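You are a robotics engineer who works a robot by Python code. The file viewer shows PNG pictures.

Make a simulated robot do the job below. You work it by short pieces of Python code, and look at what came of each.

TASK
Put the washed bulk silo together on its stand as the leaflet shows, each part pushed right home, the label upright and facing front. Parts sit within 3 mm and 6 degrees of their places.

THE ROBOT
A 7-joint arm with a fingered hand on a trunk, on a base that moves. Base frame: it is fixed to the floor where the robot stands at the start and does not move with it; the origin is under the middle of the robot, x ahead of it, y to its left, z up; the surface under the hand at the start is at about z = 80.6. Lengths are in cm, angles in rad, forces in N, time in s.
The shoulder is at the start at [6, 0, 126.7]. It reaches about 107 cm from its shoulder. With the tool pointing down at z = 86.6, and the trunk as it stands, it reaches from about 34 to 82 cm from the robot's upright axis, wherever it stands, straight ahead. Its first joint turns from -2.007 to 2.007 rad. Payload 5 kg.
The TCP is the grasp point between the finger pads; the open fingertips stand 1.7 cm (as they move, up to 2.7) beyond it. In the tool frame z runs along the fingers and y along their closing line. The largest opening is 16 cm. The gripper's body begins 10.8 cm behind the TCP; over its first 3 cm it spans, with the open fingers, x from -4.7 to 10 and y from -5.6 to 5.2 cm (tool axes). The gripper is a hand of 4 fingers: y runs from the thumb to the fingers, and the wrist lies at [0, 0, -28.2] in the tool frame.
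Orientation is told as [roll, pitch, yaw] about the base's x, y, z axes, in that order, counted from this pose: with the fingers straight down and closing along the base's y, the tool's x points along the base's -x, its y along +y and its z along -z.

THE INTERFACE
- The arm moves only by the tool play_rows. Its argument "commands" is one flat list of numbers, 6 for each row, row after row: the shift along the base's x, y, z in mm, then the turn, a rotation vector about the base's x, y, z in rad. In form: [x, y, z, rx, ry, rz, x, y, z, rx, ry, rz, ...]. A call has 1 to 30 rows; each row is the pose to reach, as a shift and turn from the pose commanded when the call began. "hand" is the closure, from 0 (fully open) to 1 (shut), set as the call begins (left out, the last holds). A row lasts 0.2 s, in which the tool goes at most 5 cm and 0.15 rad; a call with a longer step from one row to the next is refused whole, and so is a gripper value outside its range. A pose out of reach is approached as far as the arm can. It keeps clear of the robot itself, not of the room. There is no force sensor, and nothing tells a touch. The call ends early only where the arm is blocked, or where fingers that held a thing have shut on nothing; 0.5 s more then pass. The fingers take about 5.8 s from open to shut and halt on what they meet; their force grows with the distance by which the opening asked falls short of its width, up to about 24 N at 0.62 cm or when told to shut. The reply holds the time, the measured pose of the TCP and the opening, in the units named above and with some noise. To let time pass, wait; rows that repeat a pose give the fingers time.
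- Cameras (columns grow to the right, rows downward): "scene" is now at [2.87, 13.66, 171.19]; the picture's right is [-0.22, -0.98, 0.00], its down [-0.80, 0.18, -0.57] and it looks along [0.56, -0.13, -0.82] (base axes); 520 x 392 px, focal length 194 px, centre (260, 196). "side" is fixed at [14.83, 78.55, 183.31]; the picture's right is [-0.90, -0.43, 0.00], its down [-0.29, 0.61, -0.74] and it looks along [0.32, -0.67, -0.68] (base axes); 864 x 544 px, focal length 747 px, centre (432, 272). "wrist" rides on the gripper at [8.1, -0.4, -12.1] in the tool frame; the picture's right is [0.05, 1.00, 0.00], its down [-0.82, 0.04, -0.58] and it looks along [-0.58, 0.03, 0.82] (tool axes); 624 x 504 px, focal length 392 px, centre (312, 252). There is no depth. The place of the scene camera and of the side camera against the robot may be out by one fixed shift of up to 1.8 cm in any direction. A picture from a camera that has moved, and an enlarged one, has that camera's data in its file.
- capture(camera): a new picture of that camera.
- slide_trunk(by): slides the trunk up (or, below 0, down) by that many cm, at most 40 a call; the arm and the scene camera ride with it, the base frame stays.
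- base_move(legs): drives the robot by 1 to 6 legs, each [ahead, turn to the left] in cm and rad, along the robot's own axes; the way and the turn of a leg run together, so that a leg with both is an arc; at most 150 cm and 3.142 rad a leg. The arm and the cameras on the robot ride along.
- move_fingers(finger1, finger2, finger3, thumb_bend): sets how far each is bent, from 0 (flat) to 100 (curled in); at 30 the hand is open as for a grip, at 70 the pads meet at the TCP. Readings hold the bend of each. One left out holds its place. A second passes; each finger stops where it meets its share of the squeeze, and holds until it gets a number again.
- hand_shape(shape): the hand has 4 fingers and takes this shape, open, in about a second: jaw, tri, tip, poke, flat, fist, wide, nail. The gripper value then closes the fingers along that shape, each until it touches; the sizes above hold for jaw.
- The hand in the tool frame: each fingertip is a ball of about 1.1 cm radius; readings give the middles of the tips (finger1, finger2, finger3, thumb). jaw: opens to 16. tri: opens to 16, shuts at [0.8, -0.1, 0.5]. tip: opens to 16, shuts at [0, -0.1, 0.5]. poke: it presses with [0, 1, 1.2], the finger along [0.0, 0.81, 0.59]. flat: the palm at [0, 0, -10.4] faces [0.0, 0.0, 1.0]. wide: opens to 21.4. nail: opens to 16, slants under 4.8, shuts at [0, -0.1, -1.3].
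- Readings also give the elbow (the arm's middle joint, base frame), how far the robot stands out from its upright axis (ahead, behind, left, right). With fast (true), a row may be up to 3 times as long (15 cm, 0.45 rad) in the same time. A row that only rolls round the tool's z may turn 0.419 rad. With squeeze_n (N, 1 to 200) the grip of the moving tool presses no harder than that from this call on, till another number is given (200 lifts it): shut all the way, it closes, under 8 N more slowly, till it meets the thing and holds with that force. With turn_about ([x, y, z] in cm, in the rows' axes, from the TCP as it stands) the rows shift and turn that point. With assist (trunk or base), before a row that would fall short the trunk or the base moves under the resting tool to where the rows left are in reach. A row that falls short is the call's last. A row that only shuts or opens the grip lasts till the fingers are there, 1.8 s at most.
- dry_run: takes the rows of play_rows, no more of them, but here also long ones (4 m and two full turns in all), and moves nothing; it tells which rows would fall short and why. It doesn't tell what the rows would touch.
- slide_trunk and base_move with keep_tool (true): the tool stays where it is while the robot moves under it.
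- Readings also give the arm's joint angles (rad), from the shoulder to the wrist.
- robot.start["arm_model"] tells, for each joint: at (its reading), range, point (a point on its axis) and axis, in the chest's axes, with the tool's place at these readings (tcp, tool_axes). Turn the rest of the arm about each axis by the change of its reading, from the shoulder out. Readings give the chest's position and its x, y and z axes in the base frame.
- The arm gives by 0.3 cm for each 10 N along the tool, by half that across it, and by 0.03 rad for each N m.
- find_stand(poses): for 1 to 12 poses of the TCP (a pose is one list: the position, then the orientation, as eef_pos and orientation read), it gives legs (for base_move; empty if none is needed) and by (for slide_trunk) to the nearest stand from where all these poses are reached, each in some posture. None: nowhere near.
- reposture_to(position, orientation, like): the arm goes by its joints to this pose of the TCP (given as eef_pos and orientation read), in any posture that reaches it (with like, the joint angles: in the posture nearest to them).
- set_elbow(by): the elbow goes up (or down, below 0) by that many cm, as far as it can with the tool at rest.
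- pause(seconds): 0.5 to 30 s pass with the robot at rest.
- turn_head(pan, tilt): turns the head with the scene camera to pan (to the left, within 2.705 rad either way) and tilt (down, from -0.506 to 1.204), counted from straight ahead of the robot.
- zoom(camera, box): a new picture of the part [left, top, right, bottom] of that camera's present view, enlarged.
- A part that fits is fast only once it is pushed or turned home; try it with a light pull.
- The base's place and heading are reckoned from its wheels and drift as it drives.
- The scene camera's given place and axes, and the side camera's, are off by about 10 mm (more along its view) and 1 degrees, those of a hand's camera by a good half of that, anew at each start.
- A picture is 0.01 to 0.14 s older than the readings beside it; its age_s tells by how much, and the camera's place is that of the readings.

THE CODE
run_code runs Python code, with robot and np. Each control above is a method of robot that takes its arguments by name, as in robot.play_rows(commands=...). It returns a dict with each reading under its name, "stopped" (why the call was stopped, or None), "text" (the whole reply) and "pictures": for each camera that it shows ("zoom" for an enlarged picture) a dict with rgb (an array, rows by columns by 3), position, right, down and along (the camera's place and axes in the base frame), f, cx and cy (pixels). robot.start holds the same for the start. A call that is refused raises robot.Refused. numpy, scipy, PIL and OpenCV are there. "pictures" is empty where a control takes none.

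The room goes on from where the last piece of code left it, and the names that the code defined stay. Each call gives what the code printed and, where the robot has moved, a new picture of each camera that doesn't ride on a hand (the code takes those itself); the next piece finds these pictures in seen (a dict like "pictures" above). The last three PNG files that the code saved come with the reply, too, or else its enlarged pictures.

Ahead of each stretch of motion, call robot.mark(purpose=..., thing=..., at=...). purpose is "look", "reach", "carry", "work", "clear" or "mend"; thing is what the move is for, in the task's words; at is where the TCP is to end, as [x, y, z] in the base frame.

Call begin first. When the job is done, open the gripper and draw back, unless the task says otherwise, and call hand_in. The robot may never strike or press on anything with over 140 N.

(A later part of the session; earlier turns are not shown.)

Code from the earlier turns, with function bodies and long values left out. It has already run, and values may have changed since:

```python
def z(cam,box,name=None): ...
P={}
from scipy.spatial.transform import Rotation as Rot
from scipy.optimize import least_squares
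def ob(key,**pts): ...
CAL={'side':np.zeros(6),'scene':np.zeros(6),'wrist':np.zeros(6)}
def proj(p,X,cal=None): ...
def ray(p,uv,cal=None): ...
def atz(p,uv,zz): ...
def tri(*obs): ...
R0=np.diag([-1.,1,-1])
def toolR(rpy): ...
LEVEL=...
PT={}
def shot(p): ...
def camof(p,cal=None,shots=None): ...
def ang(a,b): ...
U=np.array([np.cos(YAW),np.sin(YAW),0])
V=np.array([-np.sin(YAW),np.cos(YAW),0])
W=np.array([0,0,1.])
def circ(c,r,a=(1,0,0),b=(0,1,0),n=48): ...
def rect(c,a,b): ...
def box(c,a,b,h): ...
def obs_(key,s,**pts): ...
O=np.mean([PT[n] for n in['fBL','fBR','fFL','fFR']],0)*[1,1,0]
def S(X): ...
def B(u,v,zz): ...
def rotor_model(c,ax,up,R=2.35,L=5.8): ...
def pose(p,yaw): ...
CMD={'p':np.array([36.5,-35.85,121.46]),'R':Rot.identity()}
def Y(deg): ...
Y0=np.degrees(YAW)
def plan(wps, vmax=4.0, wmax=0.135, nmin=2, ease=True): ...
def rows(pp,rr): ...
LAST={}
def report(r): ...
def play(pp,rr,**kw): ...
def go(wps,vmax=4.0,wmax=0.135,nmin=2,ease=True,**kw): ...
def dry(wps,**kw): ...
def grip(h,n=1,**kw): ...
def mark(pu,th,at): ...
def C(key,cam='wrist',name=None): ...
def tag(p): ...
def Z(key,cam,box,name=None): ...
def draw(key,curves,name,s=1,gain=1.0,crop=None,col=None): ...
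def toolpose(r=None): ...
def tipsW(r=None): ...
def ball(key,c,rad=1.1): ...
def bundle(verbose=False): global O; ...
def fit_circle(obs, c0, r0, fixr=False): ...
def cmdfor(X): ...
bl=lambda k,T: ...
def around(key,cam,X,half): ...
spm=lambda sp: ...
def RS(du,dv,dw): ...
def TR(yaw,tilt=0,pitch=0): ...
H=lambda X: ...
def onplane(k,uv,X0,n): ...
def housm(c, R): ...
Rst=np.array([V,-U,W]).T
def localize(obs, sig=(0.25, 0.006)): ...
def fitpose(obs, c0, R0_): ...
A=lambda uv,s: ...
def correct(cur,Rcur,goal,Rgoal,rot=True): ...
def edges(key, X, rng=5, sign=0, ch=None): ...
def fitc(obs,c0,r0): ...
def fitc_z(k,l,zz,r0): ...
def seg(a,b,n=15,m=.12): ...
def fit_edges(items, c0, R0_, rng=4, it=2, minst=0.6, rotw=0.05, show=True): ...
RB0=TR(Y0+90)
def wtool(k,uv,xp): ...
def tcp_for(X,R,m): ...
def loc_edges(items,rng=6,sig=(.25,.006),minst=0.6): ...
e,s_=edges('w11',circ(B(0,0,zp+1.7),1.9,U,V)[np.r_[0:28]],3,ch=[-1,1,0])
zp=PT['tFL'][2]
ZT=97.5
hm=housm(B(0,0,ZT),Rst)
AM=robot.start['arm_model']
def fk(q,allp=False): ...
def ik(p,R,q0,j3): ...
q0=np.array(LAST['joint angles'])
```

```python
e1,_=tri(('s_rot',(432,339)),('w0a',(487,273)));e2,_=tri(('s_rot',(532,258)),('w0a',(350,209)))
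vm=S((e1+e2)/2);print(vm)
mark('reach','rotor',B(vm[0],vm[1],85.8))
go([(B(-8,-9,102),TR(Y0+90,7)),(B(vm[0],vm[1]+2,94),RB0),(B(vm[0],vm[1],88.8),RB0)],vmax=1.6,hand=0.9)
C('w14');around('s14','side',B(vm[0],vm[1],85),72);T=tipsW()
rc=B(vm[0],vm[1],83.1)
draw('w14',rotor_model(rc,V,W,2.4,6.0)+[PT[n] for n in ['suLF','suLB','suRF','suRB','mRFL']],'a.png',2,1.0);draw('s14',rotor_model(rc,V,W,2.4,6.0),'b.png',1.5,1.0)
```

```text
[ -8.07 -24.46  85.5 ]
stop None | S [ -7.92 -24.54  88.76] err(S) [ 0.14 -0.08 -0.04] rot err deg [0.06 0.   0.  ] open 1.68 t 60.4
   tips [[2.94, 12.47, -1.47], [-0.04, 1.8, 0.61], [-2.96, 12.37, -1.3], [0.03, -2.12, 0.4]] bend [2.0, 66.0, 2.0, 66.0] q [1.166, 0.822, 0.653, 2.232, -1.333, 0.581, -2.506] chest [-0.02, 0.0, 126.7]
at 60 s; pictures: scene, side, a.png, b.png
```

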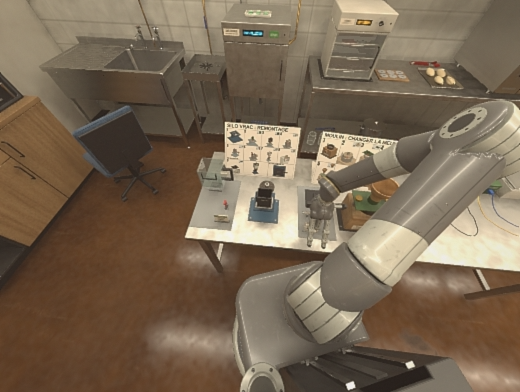

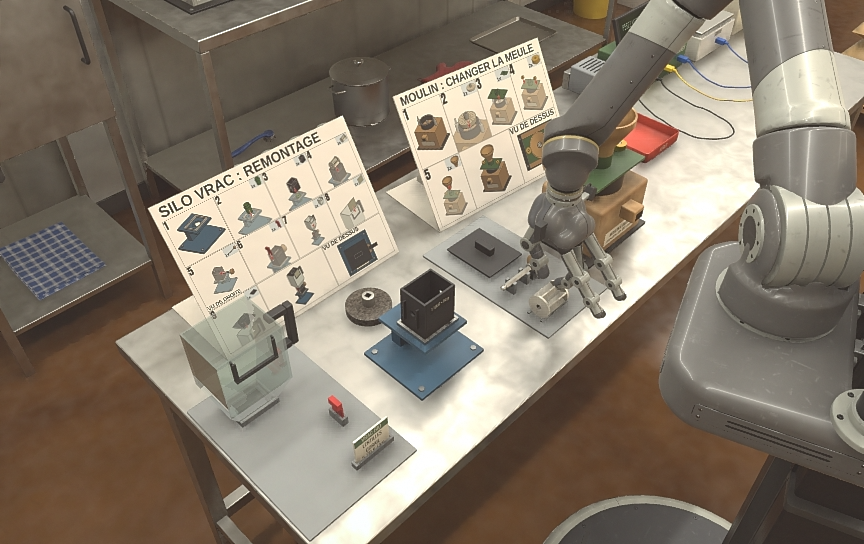

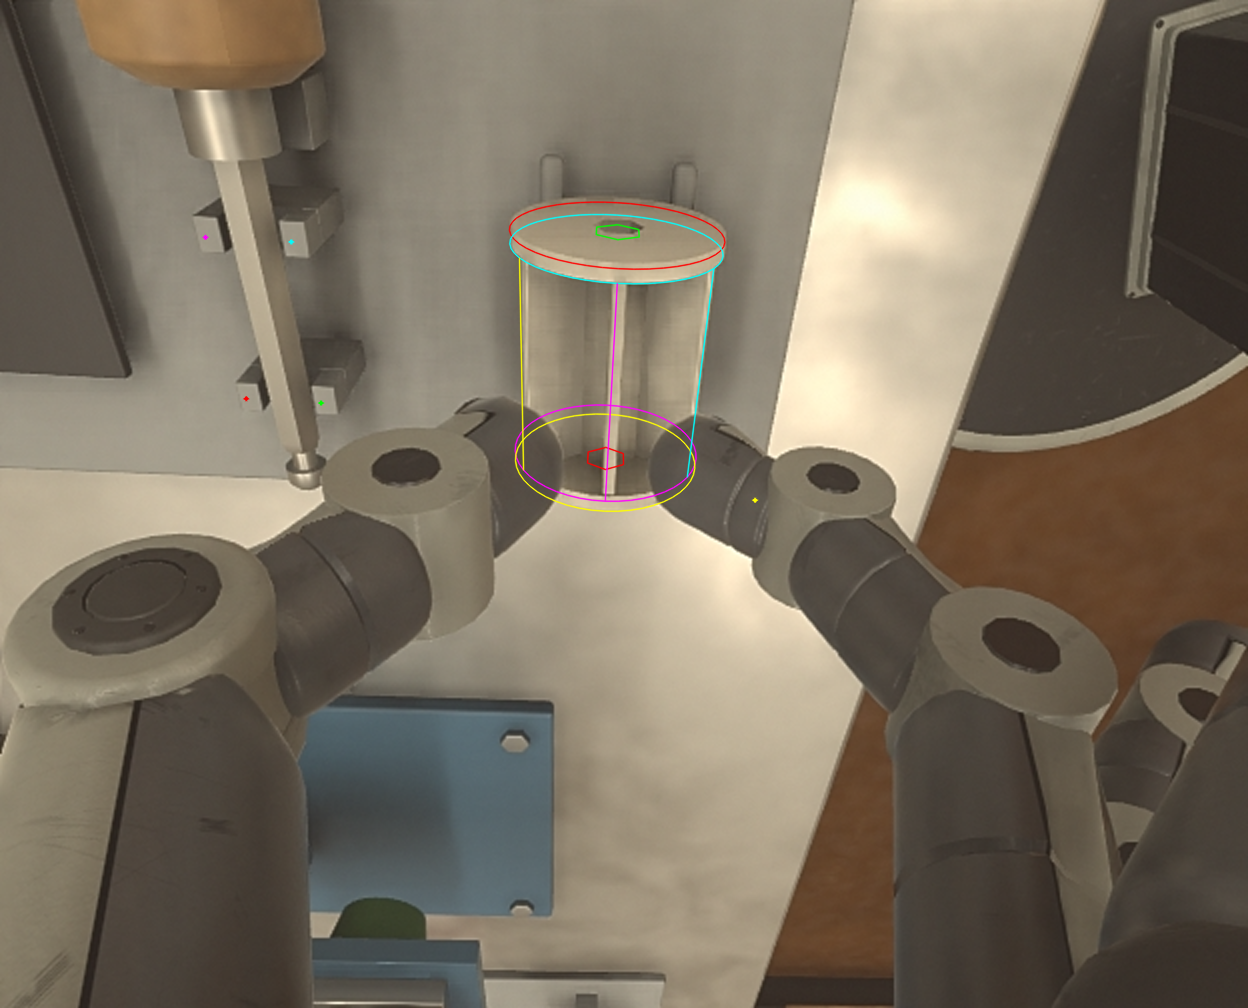

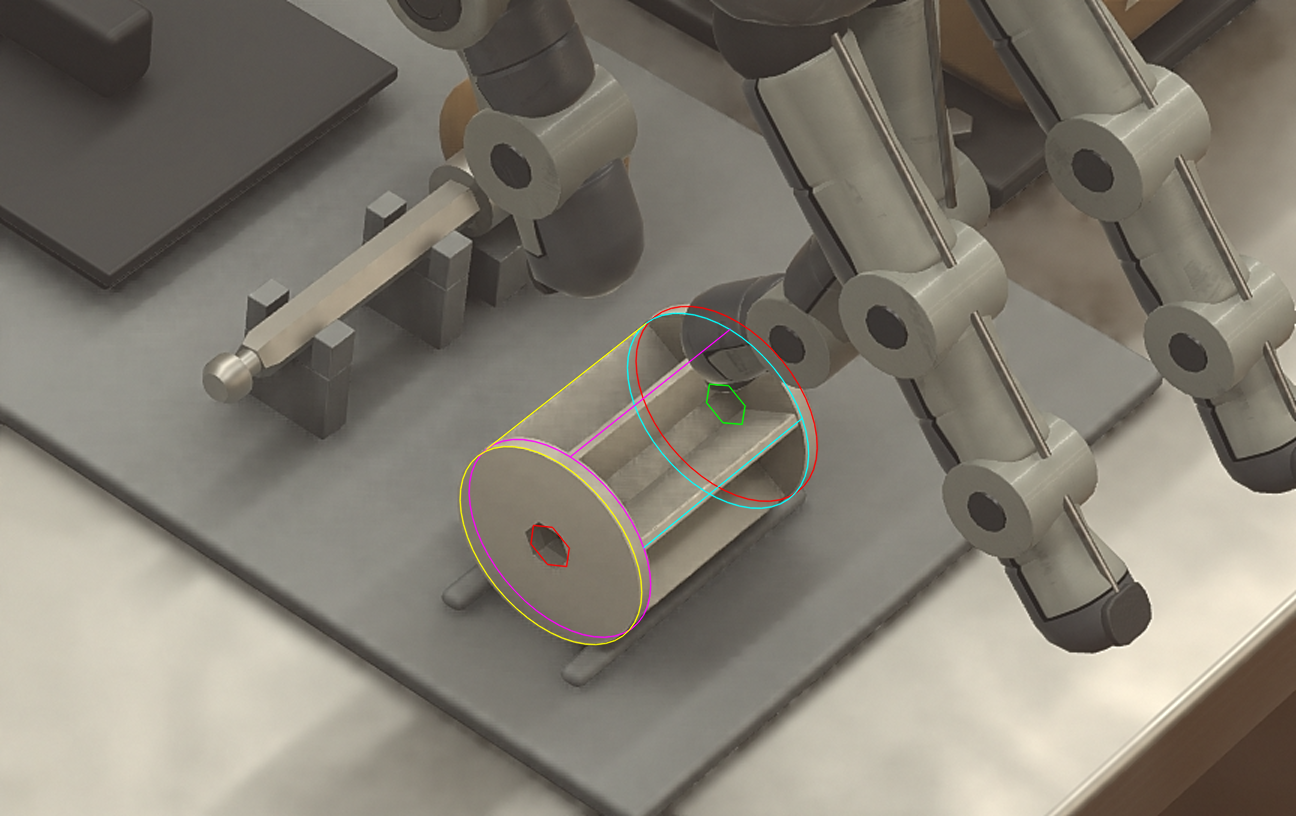

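```python
def mount():
    ps=[];Rs=[];seen_=set()
    for k,pp in P.items():
        if pp['cam']=='wrist' and 'last' in pp and pp['shot'] not in seen_:
            seen_.add(pp['shot']);p,R=toolpose(pp['last']);camof(pp);ps.append(R.T@(pp['position']-p));Rs.append(R.T@pp['_R'])
    pm=np.mean(ps,0);Rm=Rot.from_matrix(Rs).mean().as_matrix();c=CAL['wrist']
    return pm+Rm@c[:3],Rm@Rot.from_rotvec(c[3:]).as_matrix()
MP,MR=mount();print(MP)
def truetool(k,show=True):
    o,Rc=camof(P[k]);R=Rc@MR.T;p=o-R@MP;pc,Rcm=P[k]['cmd']
    if show:print('true tool',S(p),'minus cmd',S(p)-S(pc),'rot',np.degrees(Rot.from_matrix(R@(Rcm.as_matrix()@R0).T).as_rotvec())@np.array([U,V,W]).T)
    return p,R
for k in ['w1','w2','w4','w5','w6','w8','w10','w11','w12','w13']:print(k,end=' ');truetool(k)
p,R=truetool('w2');print('pinch in tool',R.T@(onplane('w2',A((607,465),2),p,R[:,0])-p))
localize([('w14',n,A(uv,2)) for n,uv in dict(suRB=(209,233),suRF=(296,238),suLB=(250,397),suLF=(326,401),bFR=(515,742),bFL=(522,909),lFL=(129,377),tFR=(481,955)).items()])
p,R=truetool('w14')
def rot_items(k,R=2.4,L=6.0,arcs=None):
    out=[]
    for t,a0,a1 in arcs:
        th_=np.radians(np.linspace(a0,a1,25));out.append((k,np.c_[R*np.cos(th_),np.full(25,t),R*np.sin(th_)]))
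    return out
RS0=np.array([U,V,W]).T
rcur,Rr,_=fit_edges(rot_items('w14',arcs=[(-3,190,350),(-3,20,160),(3,60,120)])+rot_items('s_rot2',arcs=[(3,-130,40),(3,70,200),(-3,80,200)]),rc,RS0)
va=[atz('w14',A(uv,2),rcur[2]+2.4) for uv in[(619.5,286),(608.5,492)]];print(S(np.array(va)))
```

```text
[  8.19  -0.26 -12.16]
w1 true tool [ -7.43 -33.86  94.51] minus cmd [ 0.1  -0.15 -0.09] rot [-0.17  0.15  0.11]
w2 true tool [ -7.22 -33.67  86.56] minus cmd [ 0.17 -0.08 -0.08] rot [-0.27  0.09  0.18]
w4 true tool [-0.6  -0.33 96.4 ] minus cmd [ 0.02 -0.02  0.  ] rot [-0.01  0.17  0.19]
w5 true tool [-0.36 -0.2  91.64] minus cmd [ 0.01 -0.03 -0.01] rot [-0.04  0.04  0.14]
w6 true tool [ 0.23 29.52 93.61] minus cmd [ 0.07 -0.2  -0.09] rot [0.07 0.13 0.03]
w8 true tool [ 0.21 -0.23 97.84] minus cmd [ 0.2  -0.18 -0.13] rot [ 0.01 -0.25  0.06]
w10 true tool [ 0.05  0.04 96.39] minus cmd [ 0.12 -0.3   0.14] rot [-0.08 -0.09  0.2 ]
w11 true tool [ -3.4    0.8  102.39] minus cmd [ 0.09 -0.15 -0.11] rot [-0.07 -0.17 -0.12]
w12 true tool [-8.36  0.98 96.41] minus cmd [ 0.13 -0.07 -0.09] rot [-0.06 -0.08 -0.04]
w13 true tool [ -8.11   0.66 102.85] minus cmd [ 0.03 -0.09 -0.15] rot [ 0.11 -0.23  0.05]
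true tool [ -7.22 -33.67  86.56] minus cmd [ 0.17 -0.08 -0.08] rot [-0.27  0.09  0.18]
pinch in tool [ 0.   -0.    0.47]
loc [-0.23  0.13 -0.15] [-0.17  0.38  0.6 ] max px 1.96639912049352
true tool [ -7.88 -24.54  88.97] minus cmd [ 0.19 -0.08  0.17] rot [ 0.12  0.79 -0.36]
edge pose S [ -8.03 -24.45  83.09] rot [-0.24  0.11 -0.26] n 155 med 0.2733491388597642
[[ -8.05 -26.96  85.49]
 [ -8.04 -21.8   85.49]]
at 60 s; pictures: none, as the robot has not moved
```

```python
localize([('w14',n,A(uv,2)) for n,uv in dict(suRB=(209,233),suRF=(296,238),suLB=(250,397),suLF=(326,401),bFR=(515,742),lFL=(130,378)).items()],sig=(.12,.003))
p,R=truetool('w14')
va=[atz('w14',A(uv,2),85.49) for uv in[(619.5,286),(608.5,492)]];print(S(np.array(va)))
d=B(S(va[0]+va[1]-O)[0]/2 if False else np.mean(S(np.array(va))[:,0]),-24.45,85.75)-p
print(d@U,d@V,d[2])
g=CMD['p']+d
go([(g+W*1.6,RB0),(g,RB0)],vmax=1.0,hand=0.96)
C('w15');draw('w15',[],'a.png',3,1.0,crop=[150,100,470,350])
grip(1.0,n=1,squeeze_n=7)
C('w16');draw('w16',[],'b.png',3,1.0,crop=[150,100,470,350]);around('s16','side',B(vm[0],vm[1],85),72);draw('s16',[],'c.png',1.4)
```

```text
loc [-0.11  0.03  0.03] [-0.13 -0.01  0.1 ] max px 0.6998780960844044
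true tool [ -7.89 -24.53  88.76] minus cmd [ 0.18 -0.07 -0.04] rot [ 0.12  0.18 -0.18]
[[ -8.01 -27.02  85.49]
 [ -8.02 -21.93  85.49]]
-0.1251865843884383 0.0756939468936526 -3.0112112543029923
stop None | S [ -8.01 -24.34  85.9 ] err(S) [0.18 0.04 0.11] rot err deg [ 0.06 -0.06  0.  ] open 0.68 t 62.0
   tips [[3.08, 12.18, -1.17], [0.03, 1.31, 0.53], [-3.01, 12.47, -1.46], [0.03, -1.5, 0.37]] bend [3.0, 69.0, 1.0, 68.0] q [1.107, 0.878, 0.578, 2.213, -1.414, 0.527, -2.407] chest [-0.03, 0.0, 126.7]
stop None | S [ -8.15 -24.34  85.73] err(S) [ 0.04  0.05 -0.06] rot err deg [ 0.06 -0.06  0.  ] open 0.26 t 62.9
   tips [[3.01, 11.65, -0.84], [0.05, 0.8, 0.45], [-3.02, 11.82, -0.86], [0.02, -1.41, 0.26]] bend [8.0, 71.0, 7.0, 69.0] q [1.105, 0.88, 0.576, 2.211, -1.415, 0.527, -2.405] chest [-0.03, -0.01, 126.69]
at 63 s; pictures: scene, side, a.png, b.png, c.png
```

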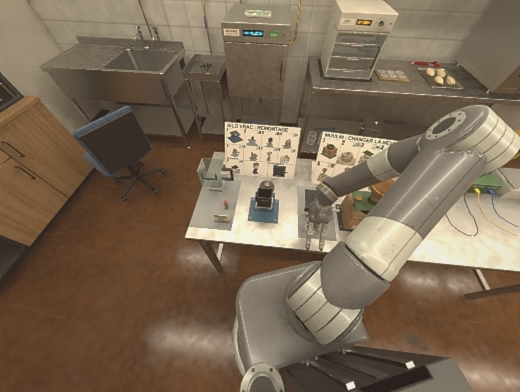

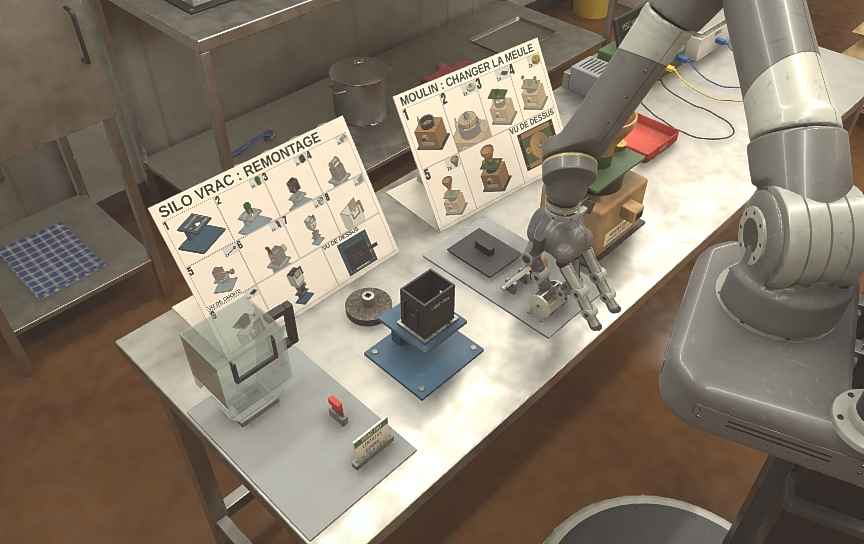

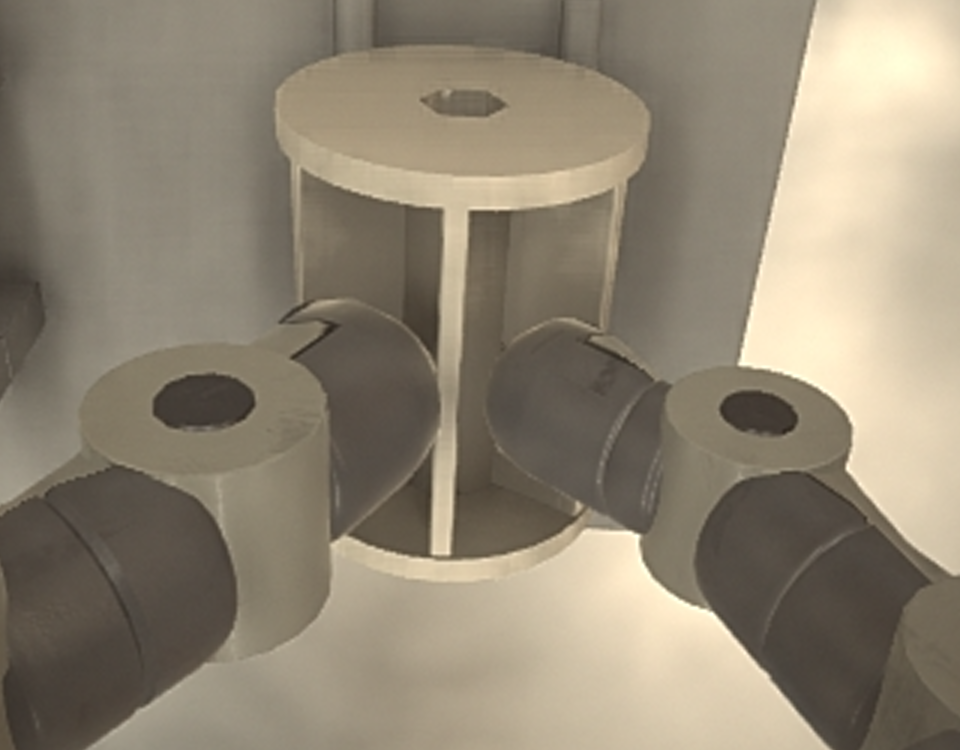

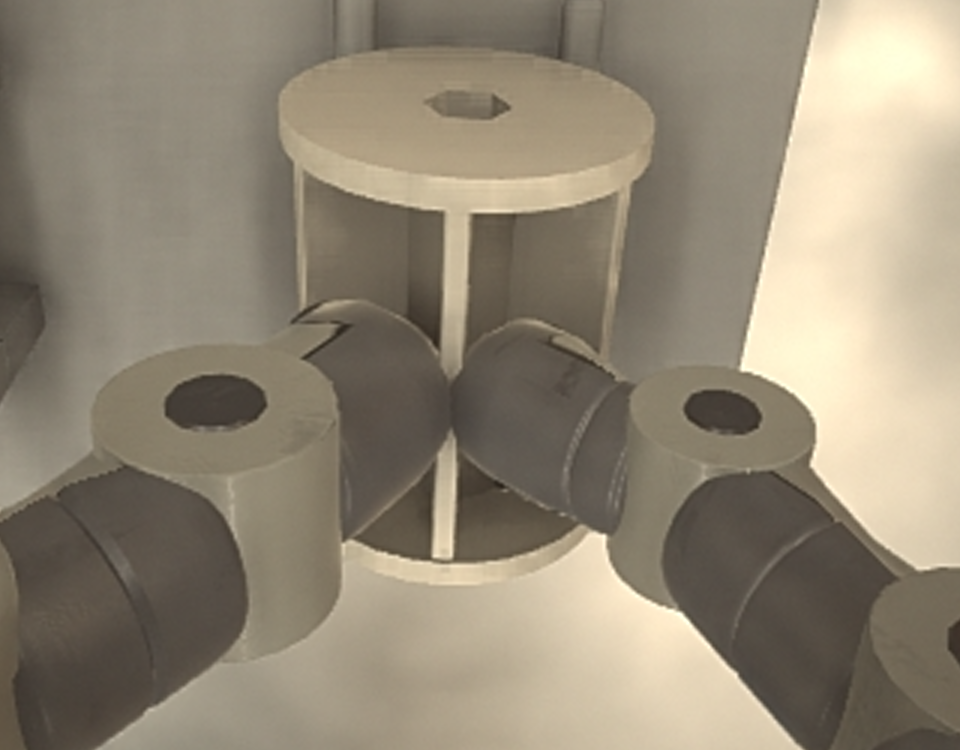

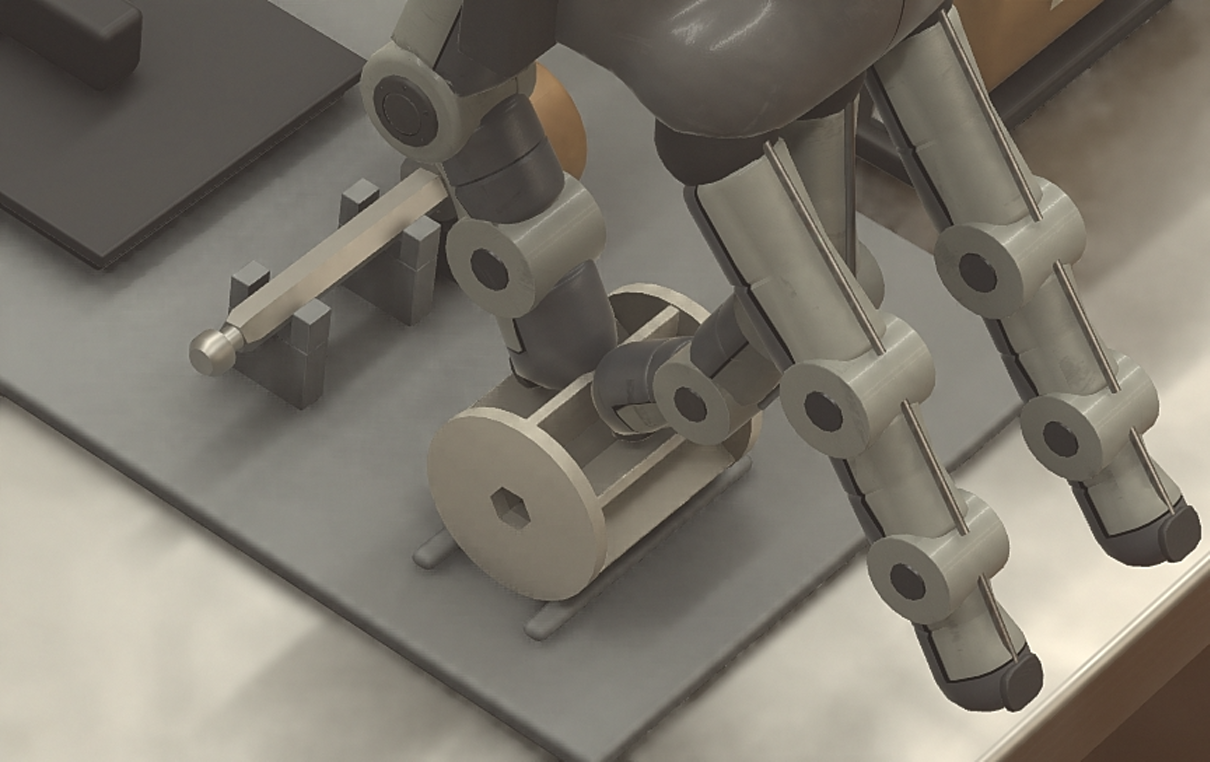

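```python
mark('carry','rotor',B(0,0,97.8))
go([(CMD['p']+W*1.5,RB0)],vmax=0.7)
C('w17');draw('w17',[],'b.png',3,1.0,crop=[150,100,470,350]);around('s17','side',B(vm[0],vm[1],85),72);draw('s17',[],'c.png',1.4)
```

```text
stop None | S [ -8.01 -24.38  87.15] err(S) [ 0.19 -0.   -0.14] rot err deg [0.06 0.   0.  ] open 0.22 t 64.2
   tips [[2.99, 9.55, 0.41], [0.05, 0.8, 0.45], [-3.02, 9.6, 0.43], [0.02, -1.41, 0.26]] bend [26.0, 71.0, 26.0, 69.0] q [1.129, 0.85, 0.607, 2.224, -1.372, 0.548, -2.452] chest [-0.02, -0.01, 126.7]
at 64 s; pictures: scene, side, b.png, c.png
```

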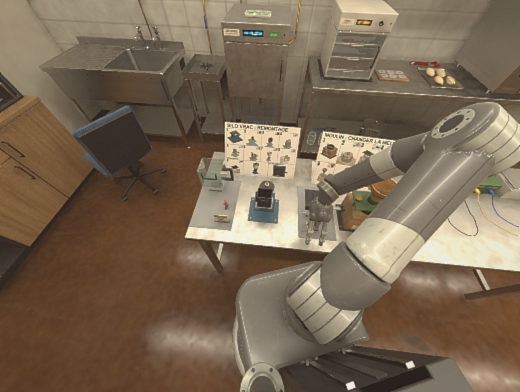

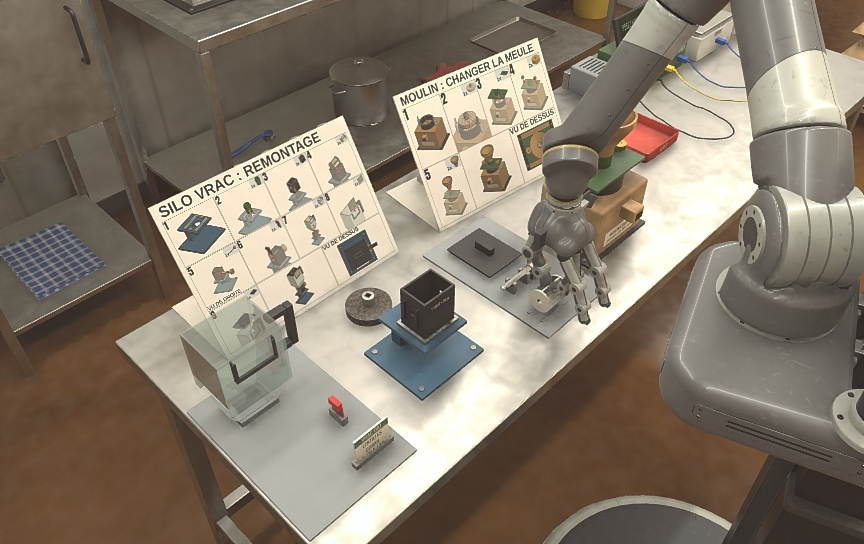

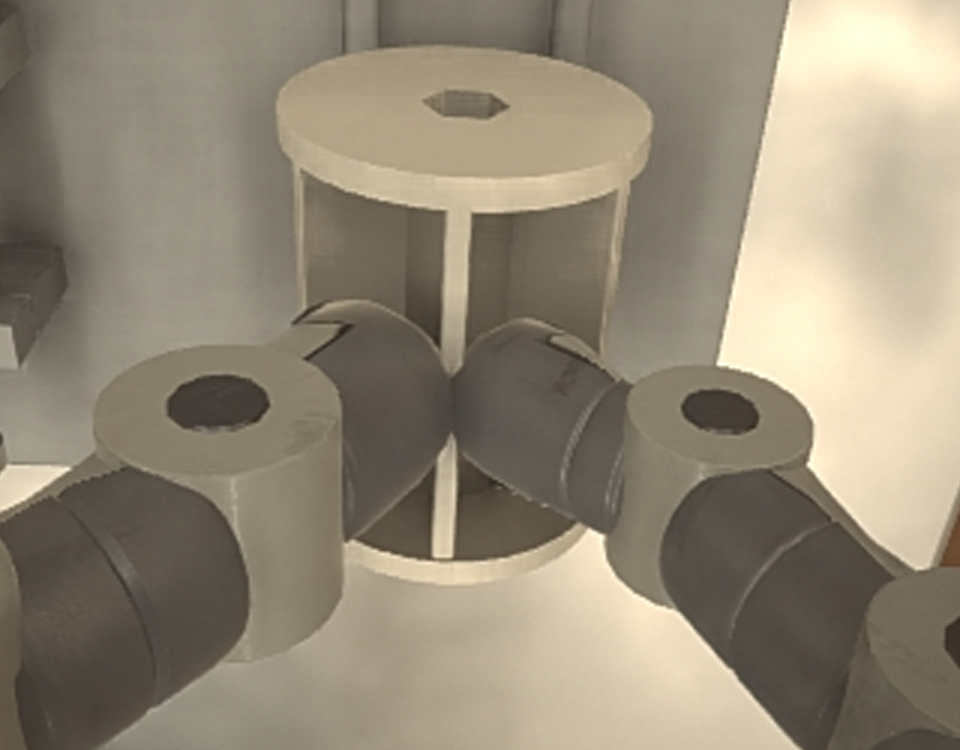

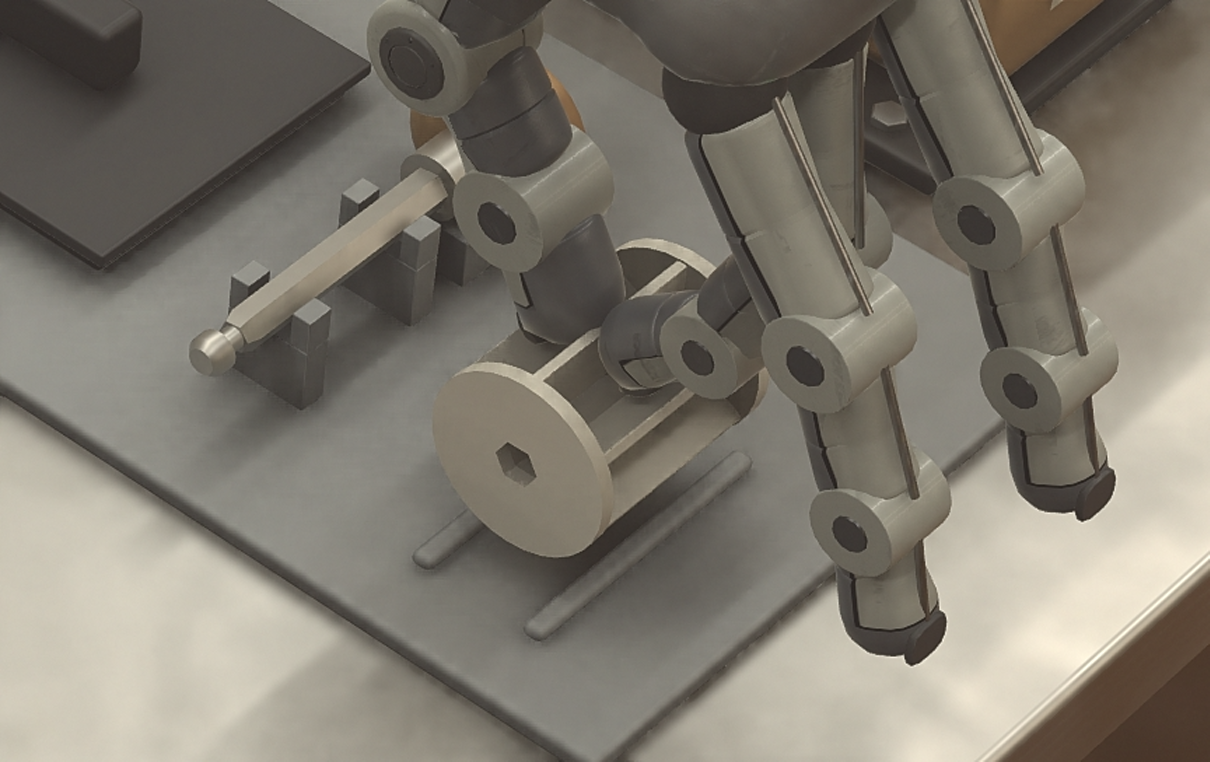

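```python
import time
around('s18','side',B(vm[0],vm[1],85),72);draw('s18',[],'a.png',1.0)
time.sleep(1.0)
around('s19','side',B(vm[0],vm[1],85),72);draw('s19',[],'b.png',1.0)
print(LAST['text'])
```

```text
clock: 64.2
eef_pos: [39.96, -21.49, 87.15]
orientation: [0.0, -0.001, 1.241]
opening: 0.22
shape: tip
bend: [26.0, 71.0, 26.0, 69.0]
fingertips: [[2.99, 9.55, 0.41], [0.05, 0.8, 0.45], [-3.02, 9.6, 0.43], [0.02, -1.41, 0.26]]
joint angles: [1.129, 0.85, 0.607, 2.224, -1.372, 0.548, -2.452]
elbow: [21.56, -27.03, 149.59]
joints allow a turn about the tool's z of: [6.283, -0.524]
trunk travel left (down, up): [-87.6, 11.4]
robot x, y, heading: [-0.02, -0.12, -0.003]
stands out: [47.1, 30.2, 34.5, 35.4]
chest position: [-0.02, -0.01, 126.7]
chest axes: [[1.0, 0.0, -0.0001], [0.0, 1.0, 0.0001], [0.0001, -0.0001, 1.0]]
head pan, tilt: [-0.222, 0.962]
at 64 s; pictures: a.png, b.png
```

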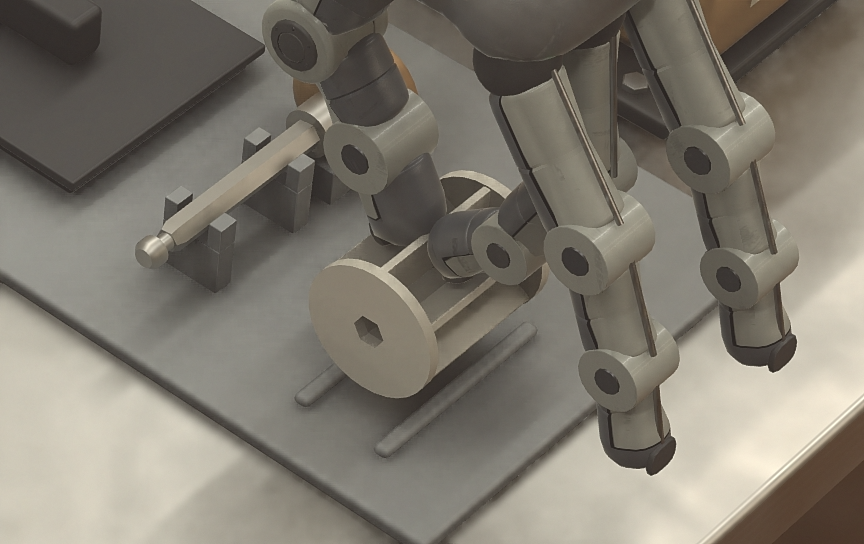

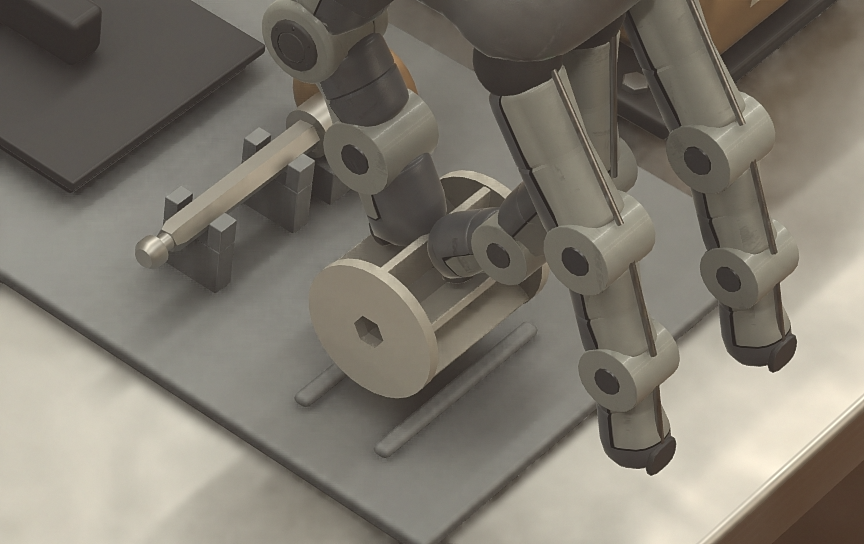

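```python
r=robot.move_fingers(finger1=26,finger3=26,finger2=73,thumb_bend=72);report(r)
C('w18');draw('w18',[],'b.png',3,1.0,crop=[150,100,470,350]);around('s18','side',B(vm[0],vm[1],85),72);draw('s18',[],'c.png',1.4)
```

```text
stop None | S [ -7.99 -24.37  87.14] err(S) [ 0.2   0.02 -0.15] rot err deg [0.06 0.   0.  ] open 9.55 t 65.1
   tips [[2.96, 9.48, 0.37], [-0.05, 1.09, 0.58], [-3.02, 9.6, 0.43], [0.05, -1.16, 0.44]] bend [26.0, 70.0, 25.0, 70.0] q [1.129, 0.85, 0.607, 2.224, -1.372, 0.548, -2.452] chest [-0.02, -0.01, 126.7]
at 65 s; pictures: scene, side, b.png, c.png
```

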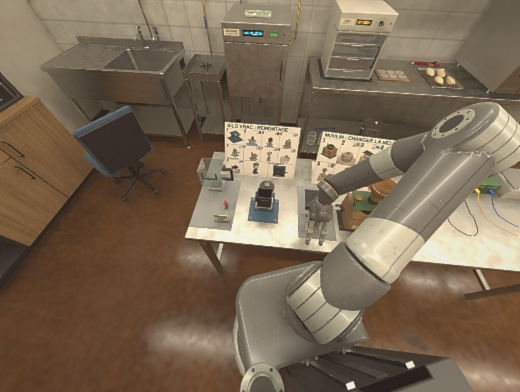

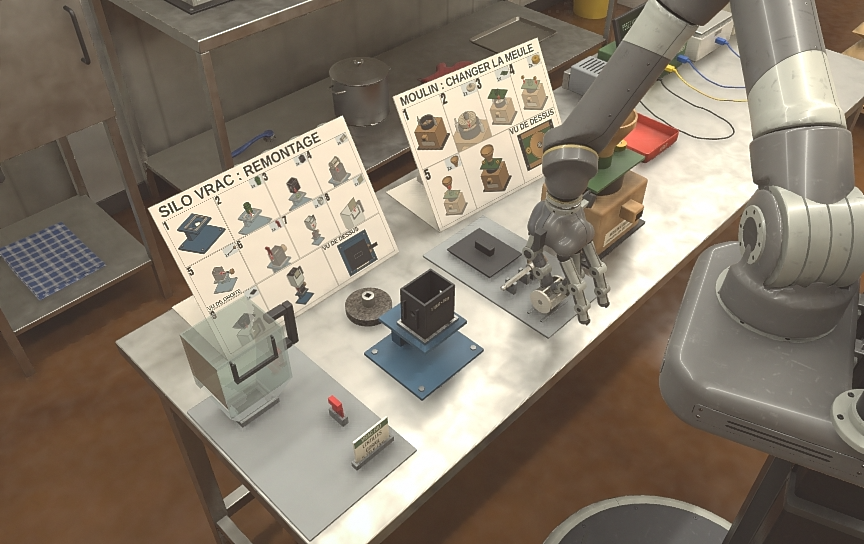

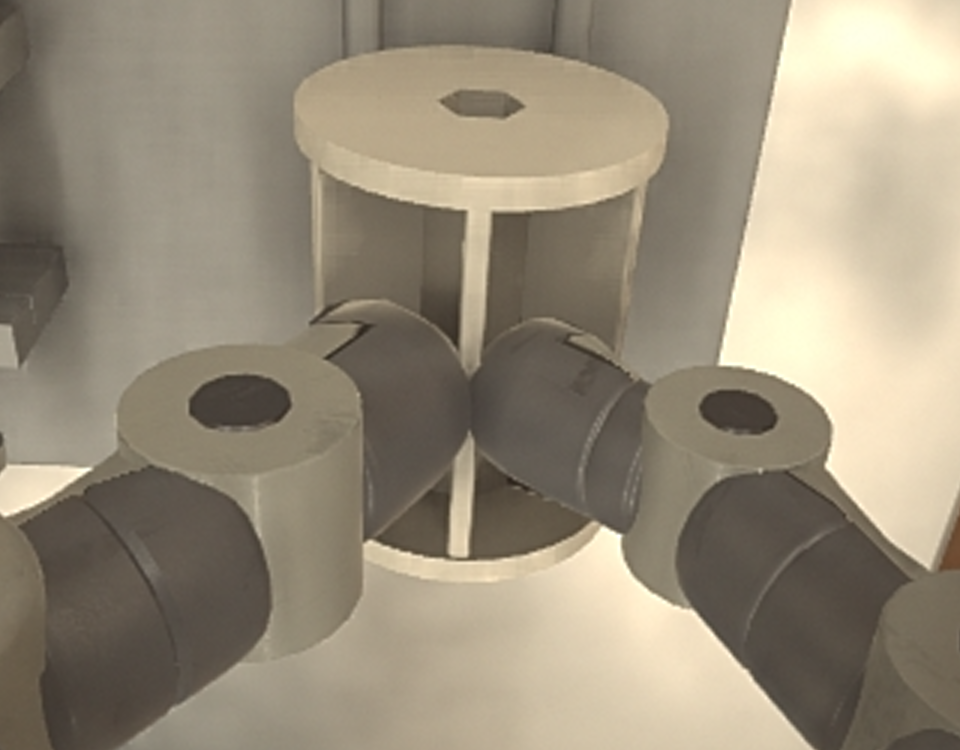

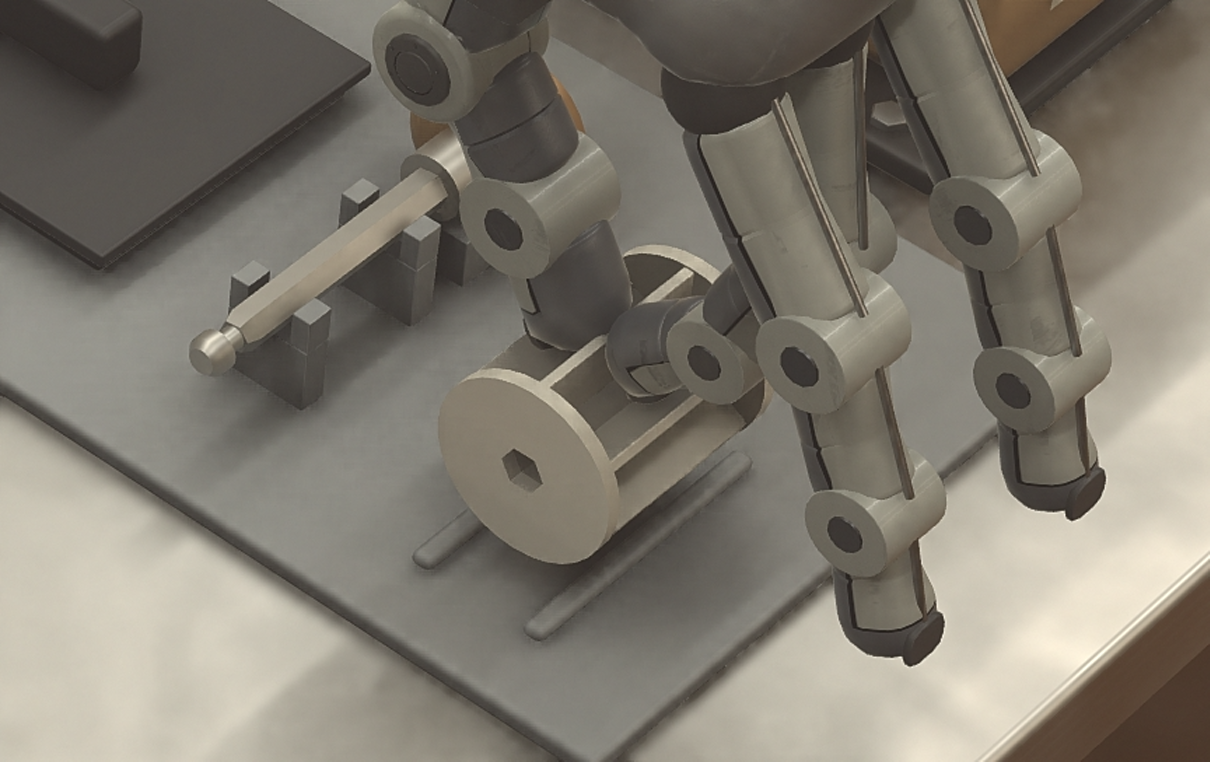

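```python
go([(B(-7.5,-22,94),RB0),(B(-3.5,-12,103.5),RB0),(B(-0.5,-2.5,104.8),RB0),(B(0,0.25,103.0),RB0)],vmax=2.6)
C('w19');around('s19','side',B(0,0,97),72);Z('w19a','wrist',[180,70,460,296])
rc=B(0,0,100.3)
draw('w19a',rotor_model(rc,V,W,2.4,6.0)[:4]+hm[:1],'a.png',2,1.3);draw('s19',rotor_model(rc,V,W,2.4,6.0)[:4]+hm[:1],'b.png',1.5,1.2);draw('w19',[],'c.png',2)
```

```text
stop None | S [  0.06   0.36 102.93] err(S) [ 0.06  0.11 -0.07] rot err deg [-0.06  0.11 -0.11] open 9.51 t 68.6
   tips [[3.02, 9.47, 0.49], [-0.05, 1.09, 0.58], [-3.02, 9.6, 0.43], [0.05, -1.16, 0.44]] bend [26.0, 70.0, 26.0, 70.0] q [0.77, 0.721, 0.949, 1.965, -1.049, 1.023, -2.478] chest [-0.0, 0.01, 126.68]
at 69 s; pictures: scene, side, a.png, b.png, c.png
```

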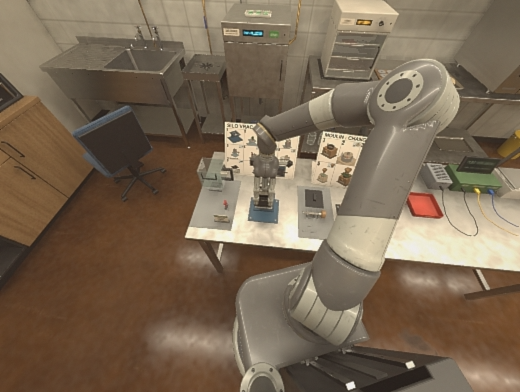

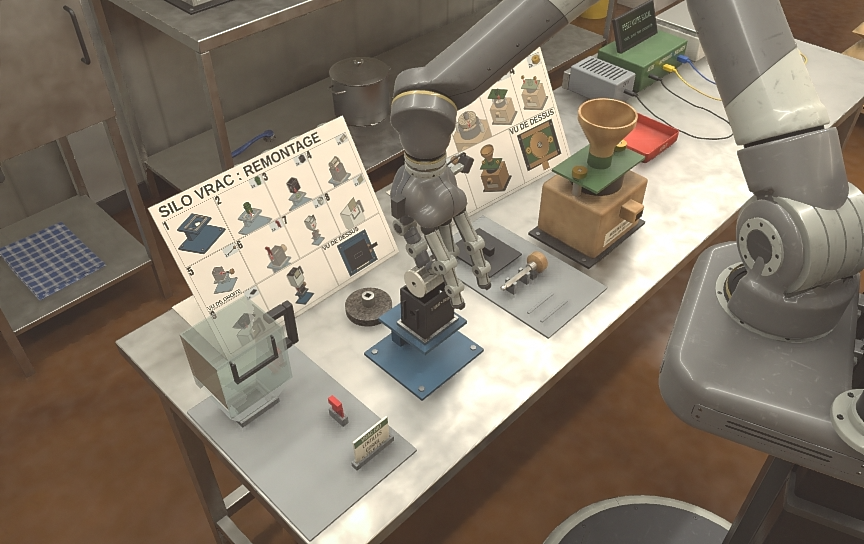

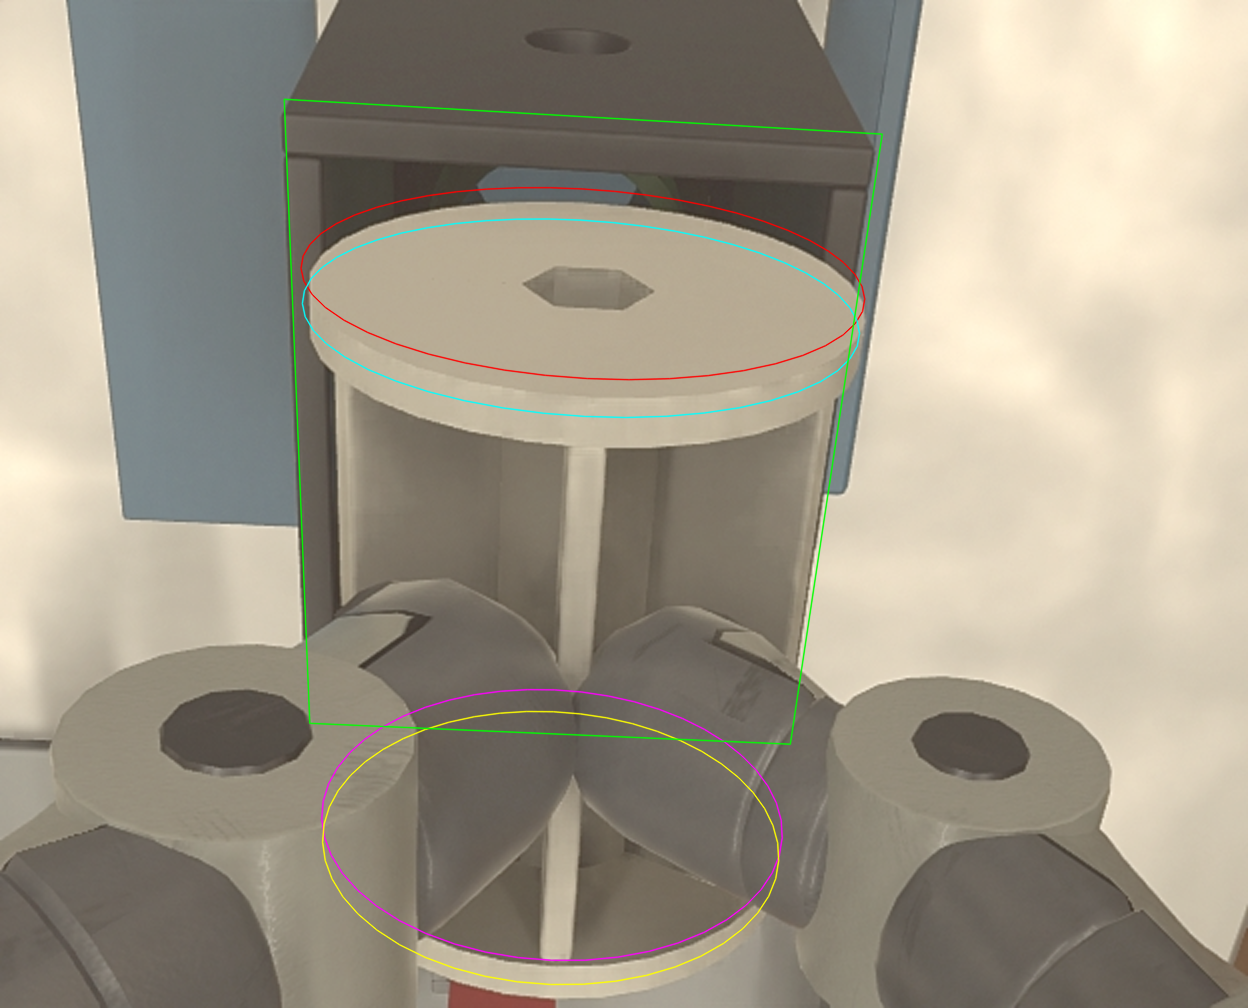

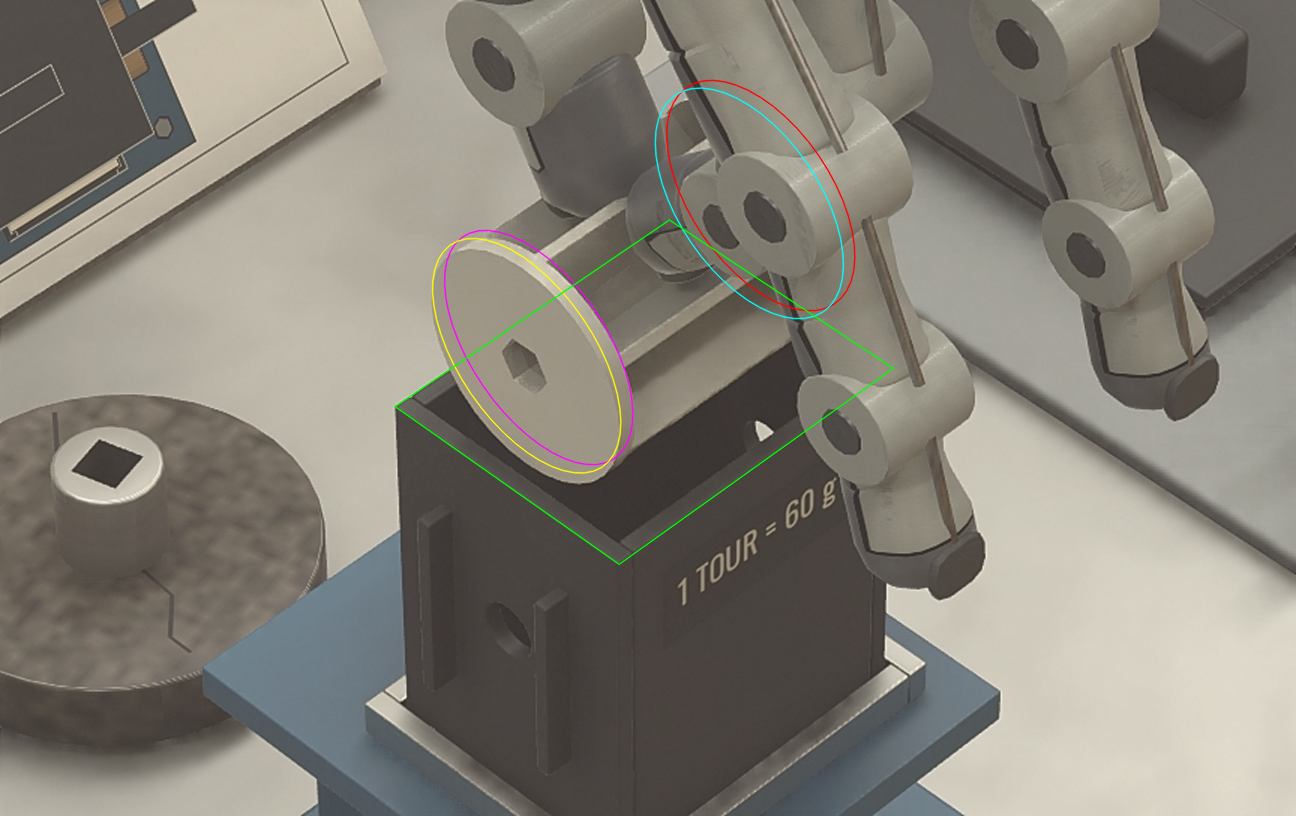

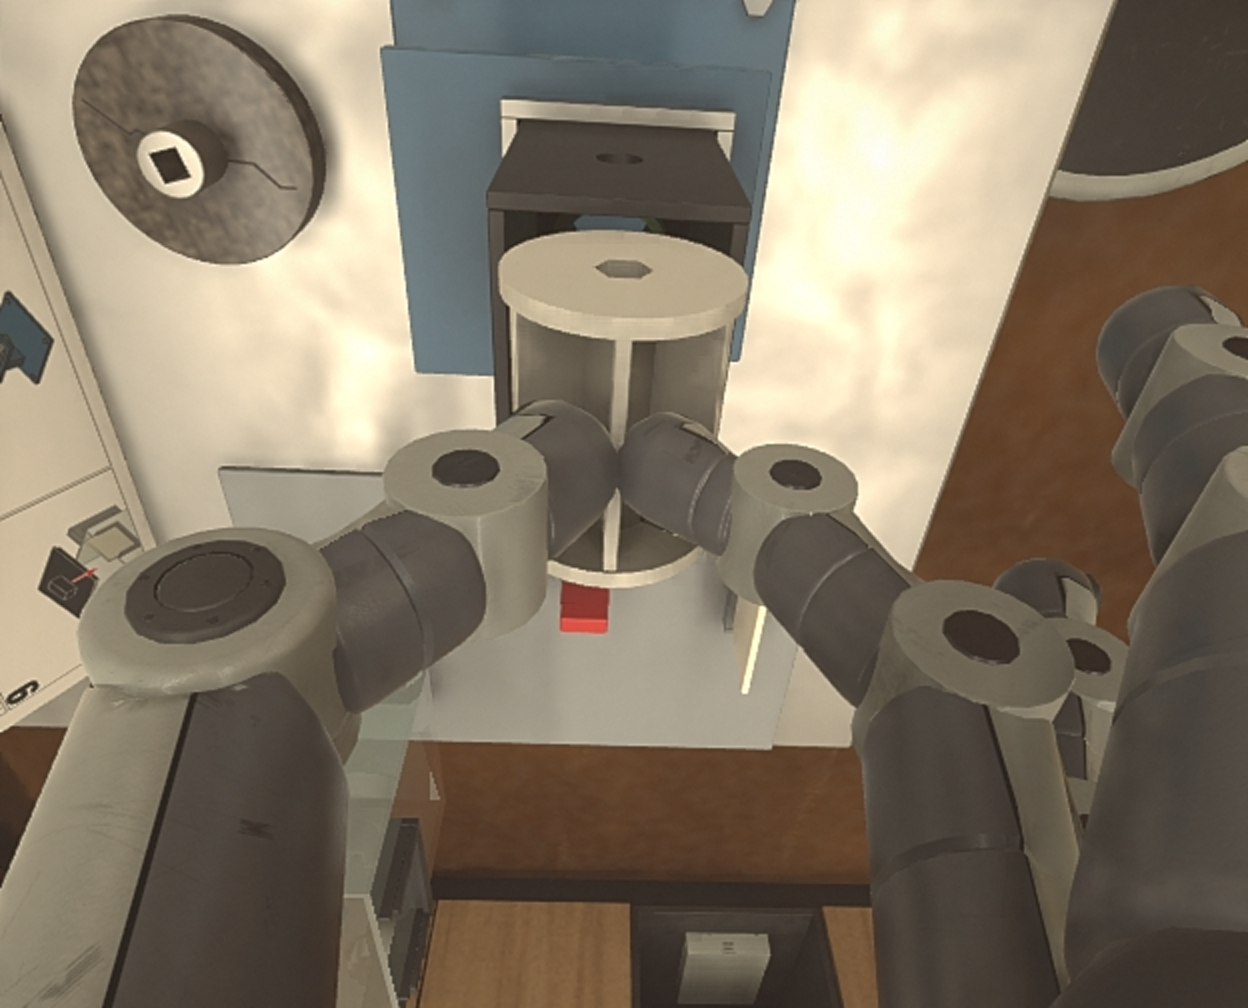

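```python
localize([('w19a',B(2.9,-3.57,ZT),A((281,113),2)),('w19a',B(-2.9,-3.57,ZT),A((875,147),2))]+[('w19',n,A(uv,2)) for n,uv in dict(stone=(170,165),fBR=(500,99),fFR=(736,113),tBR=(381,46)).items()],sig=(.15,.004))
truetool('w19')
rcur,Rr,_=fit_edges(rot_items('w19a',arcs=[(-3,190,350),(-3,20,160),(3,60,120)])+rot_items('s19',arcs=[(3,-130,40),(3,70,200)]),B(-0.05,0.05,100.2),RS0,rng=5)
print(S(np.array([atz('w19a',A(uv,2),rcur[2]+2.4) for uv in[(587,450),(556,958)]])))
draw('w19a',rotor_model(rcur,Rr[:,1],Rr[:,2],2.4,6.0)[:4]+hm[:1],'a.png',1.5,1.3);draw('s19',rotor_model(rcur,Rr[:,1],Rr[:,2],2.4,6.0)[3:4]+hm[:1],'b.png',1.2,1.2)
```

```text
loc [ 0.01 -0.12 -0.09] [-0.08  0.1   0.05] max px 0.6158203323630859
true tool [  0.09   0.05 103.02] minus cmd [ 0.09 -0.2   0.02] rot [-0.03  0.27 -0.08]
edge pose S [ -0.06   0.08 100.13] rot [-0.13 -0.58 -0.27] n 124 med 0.26809259950167813
[[ -0.07  -2.48 102.53]
 [ -0.08   2.7  102.53]]
at 69 s; pictures: a.png, b.png
```

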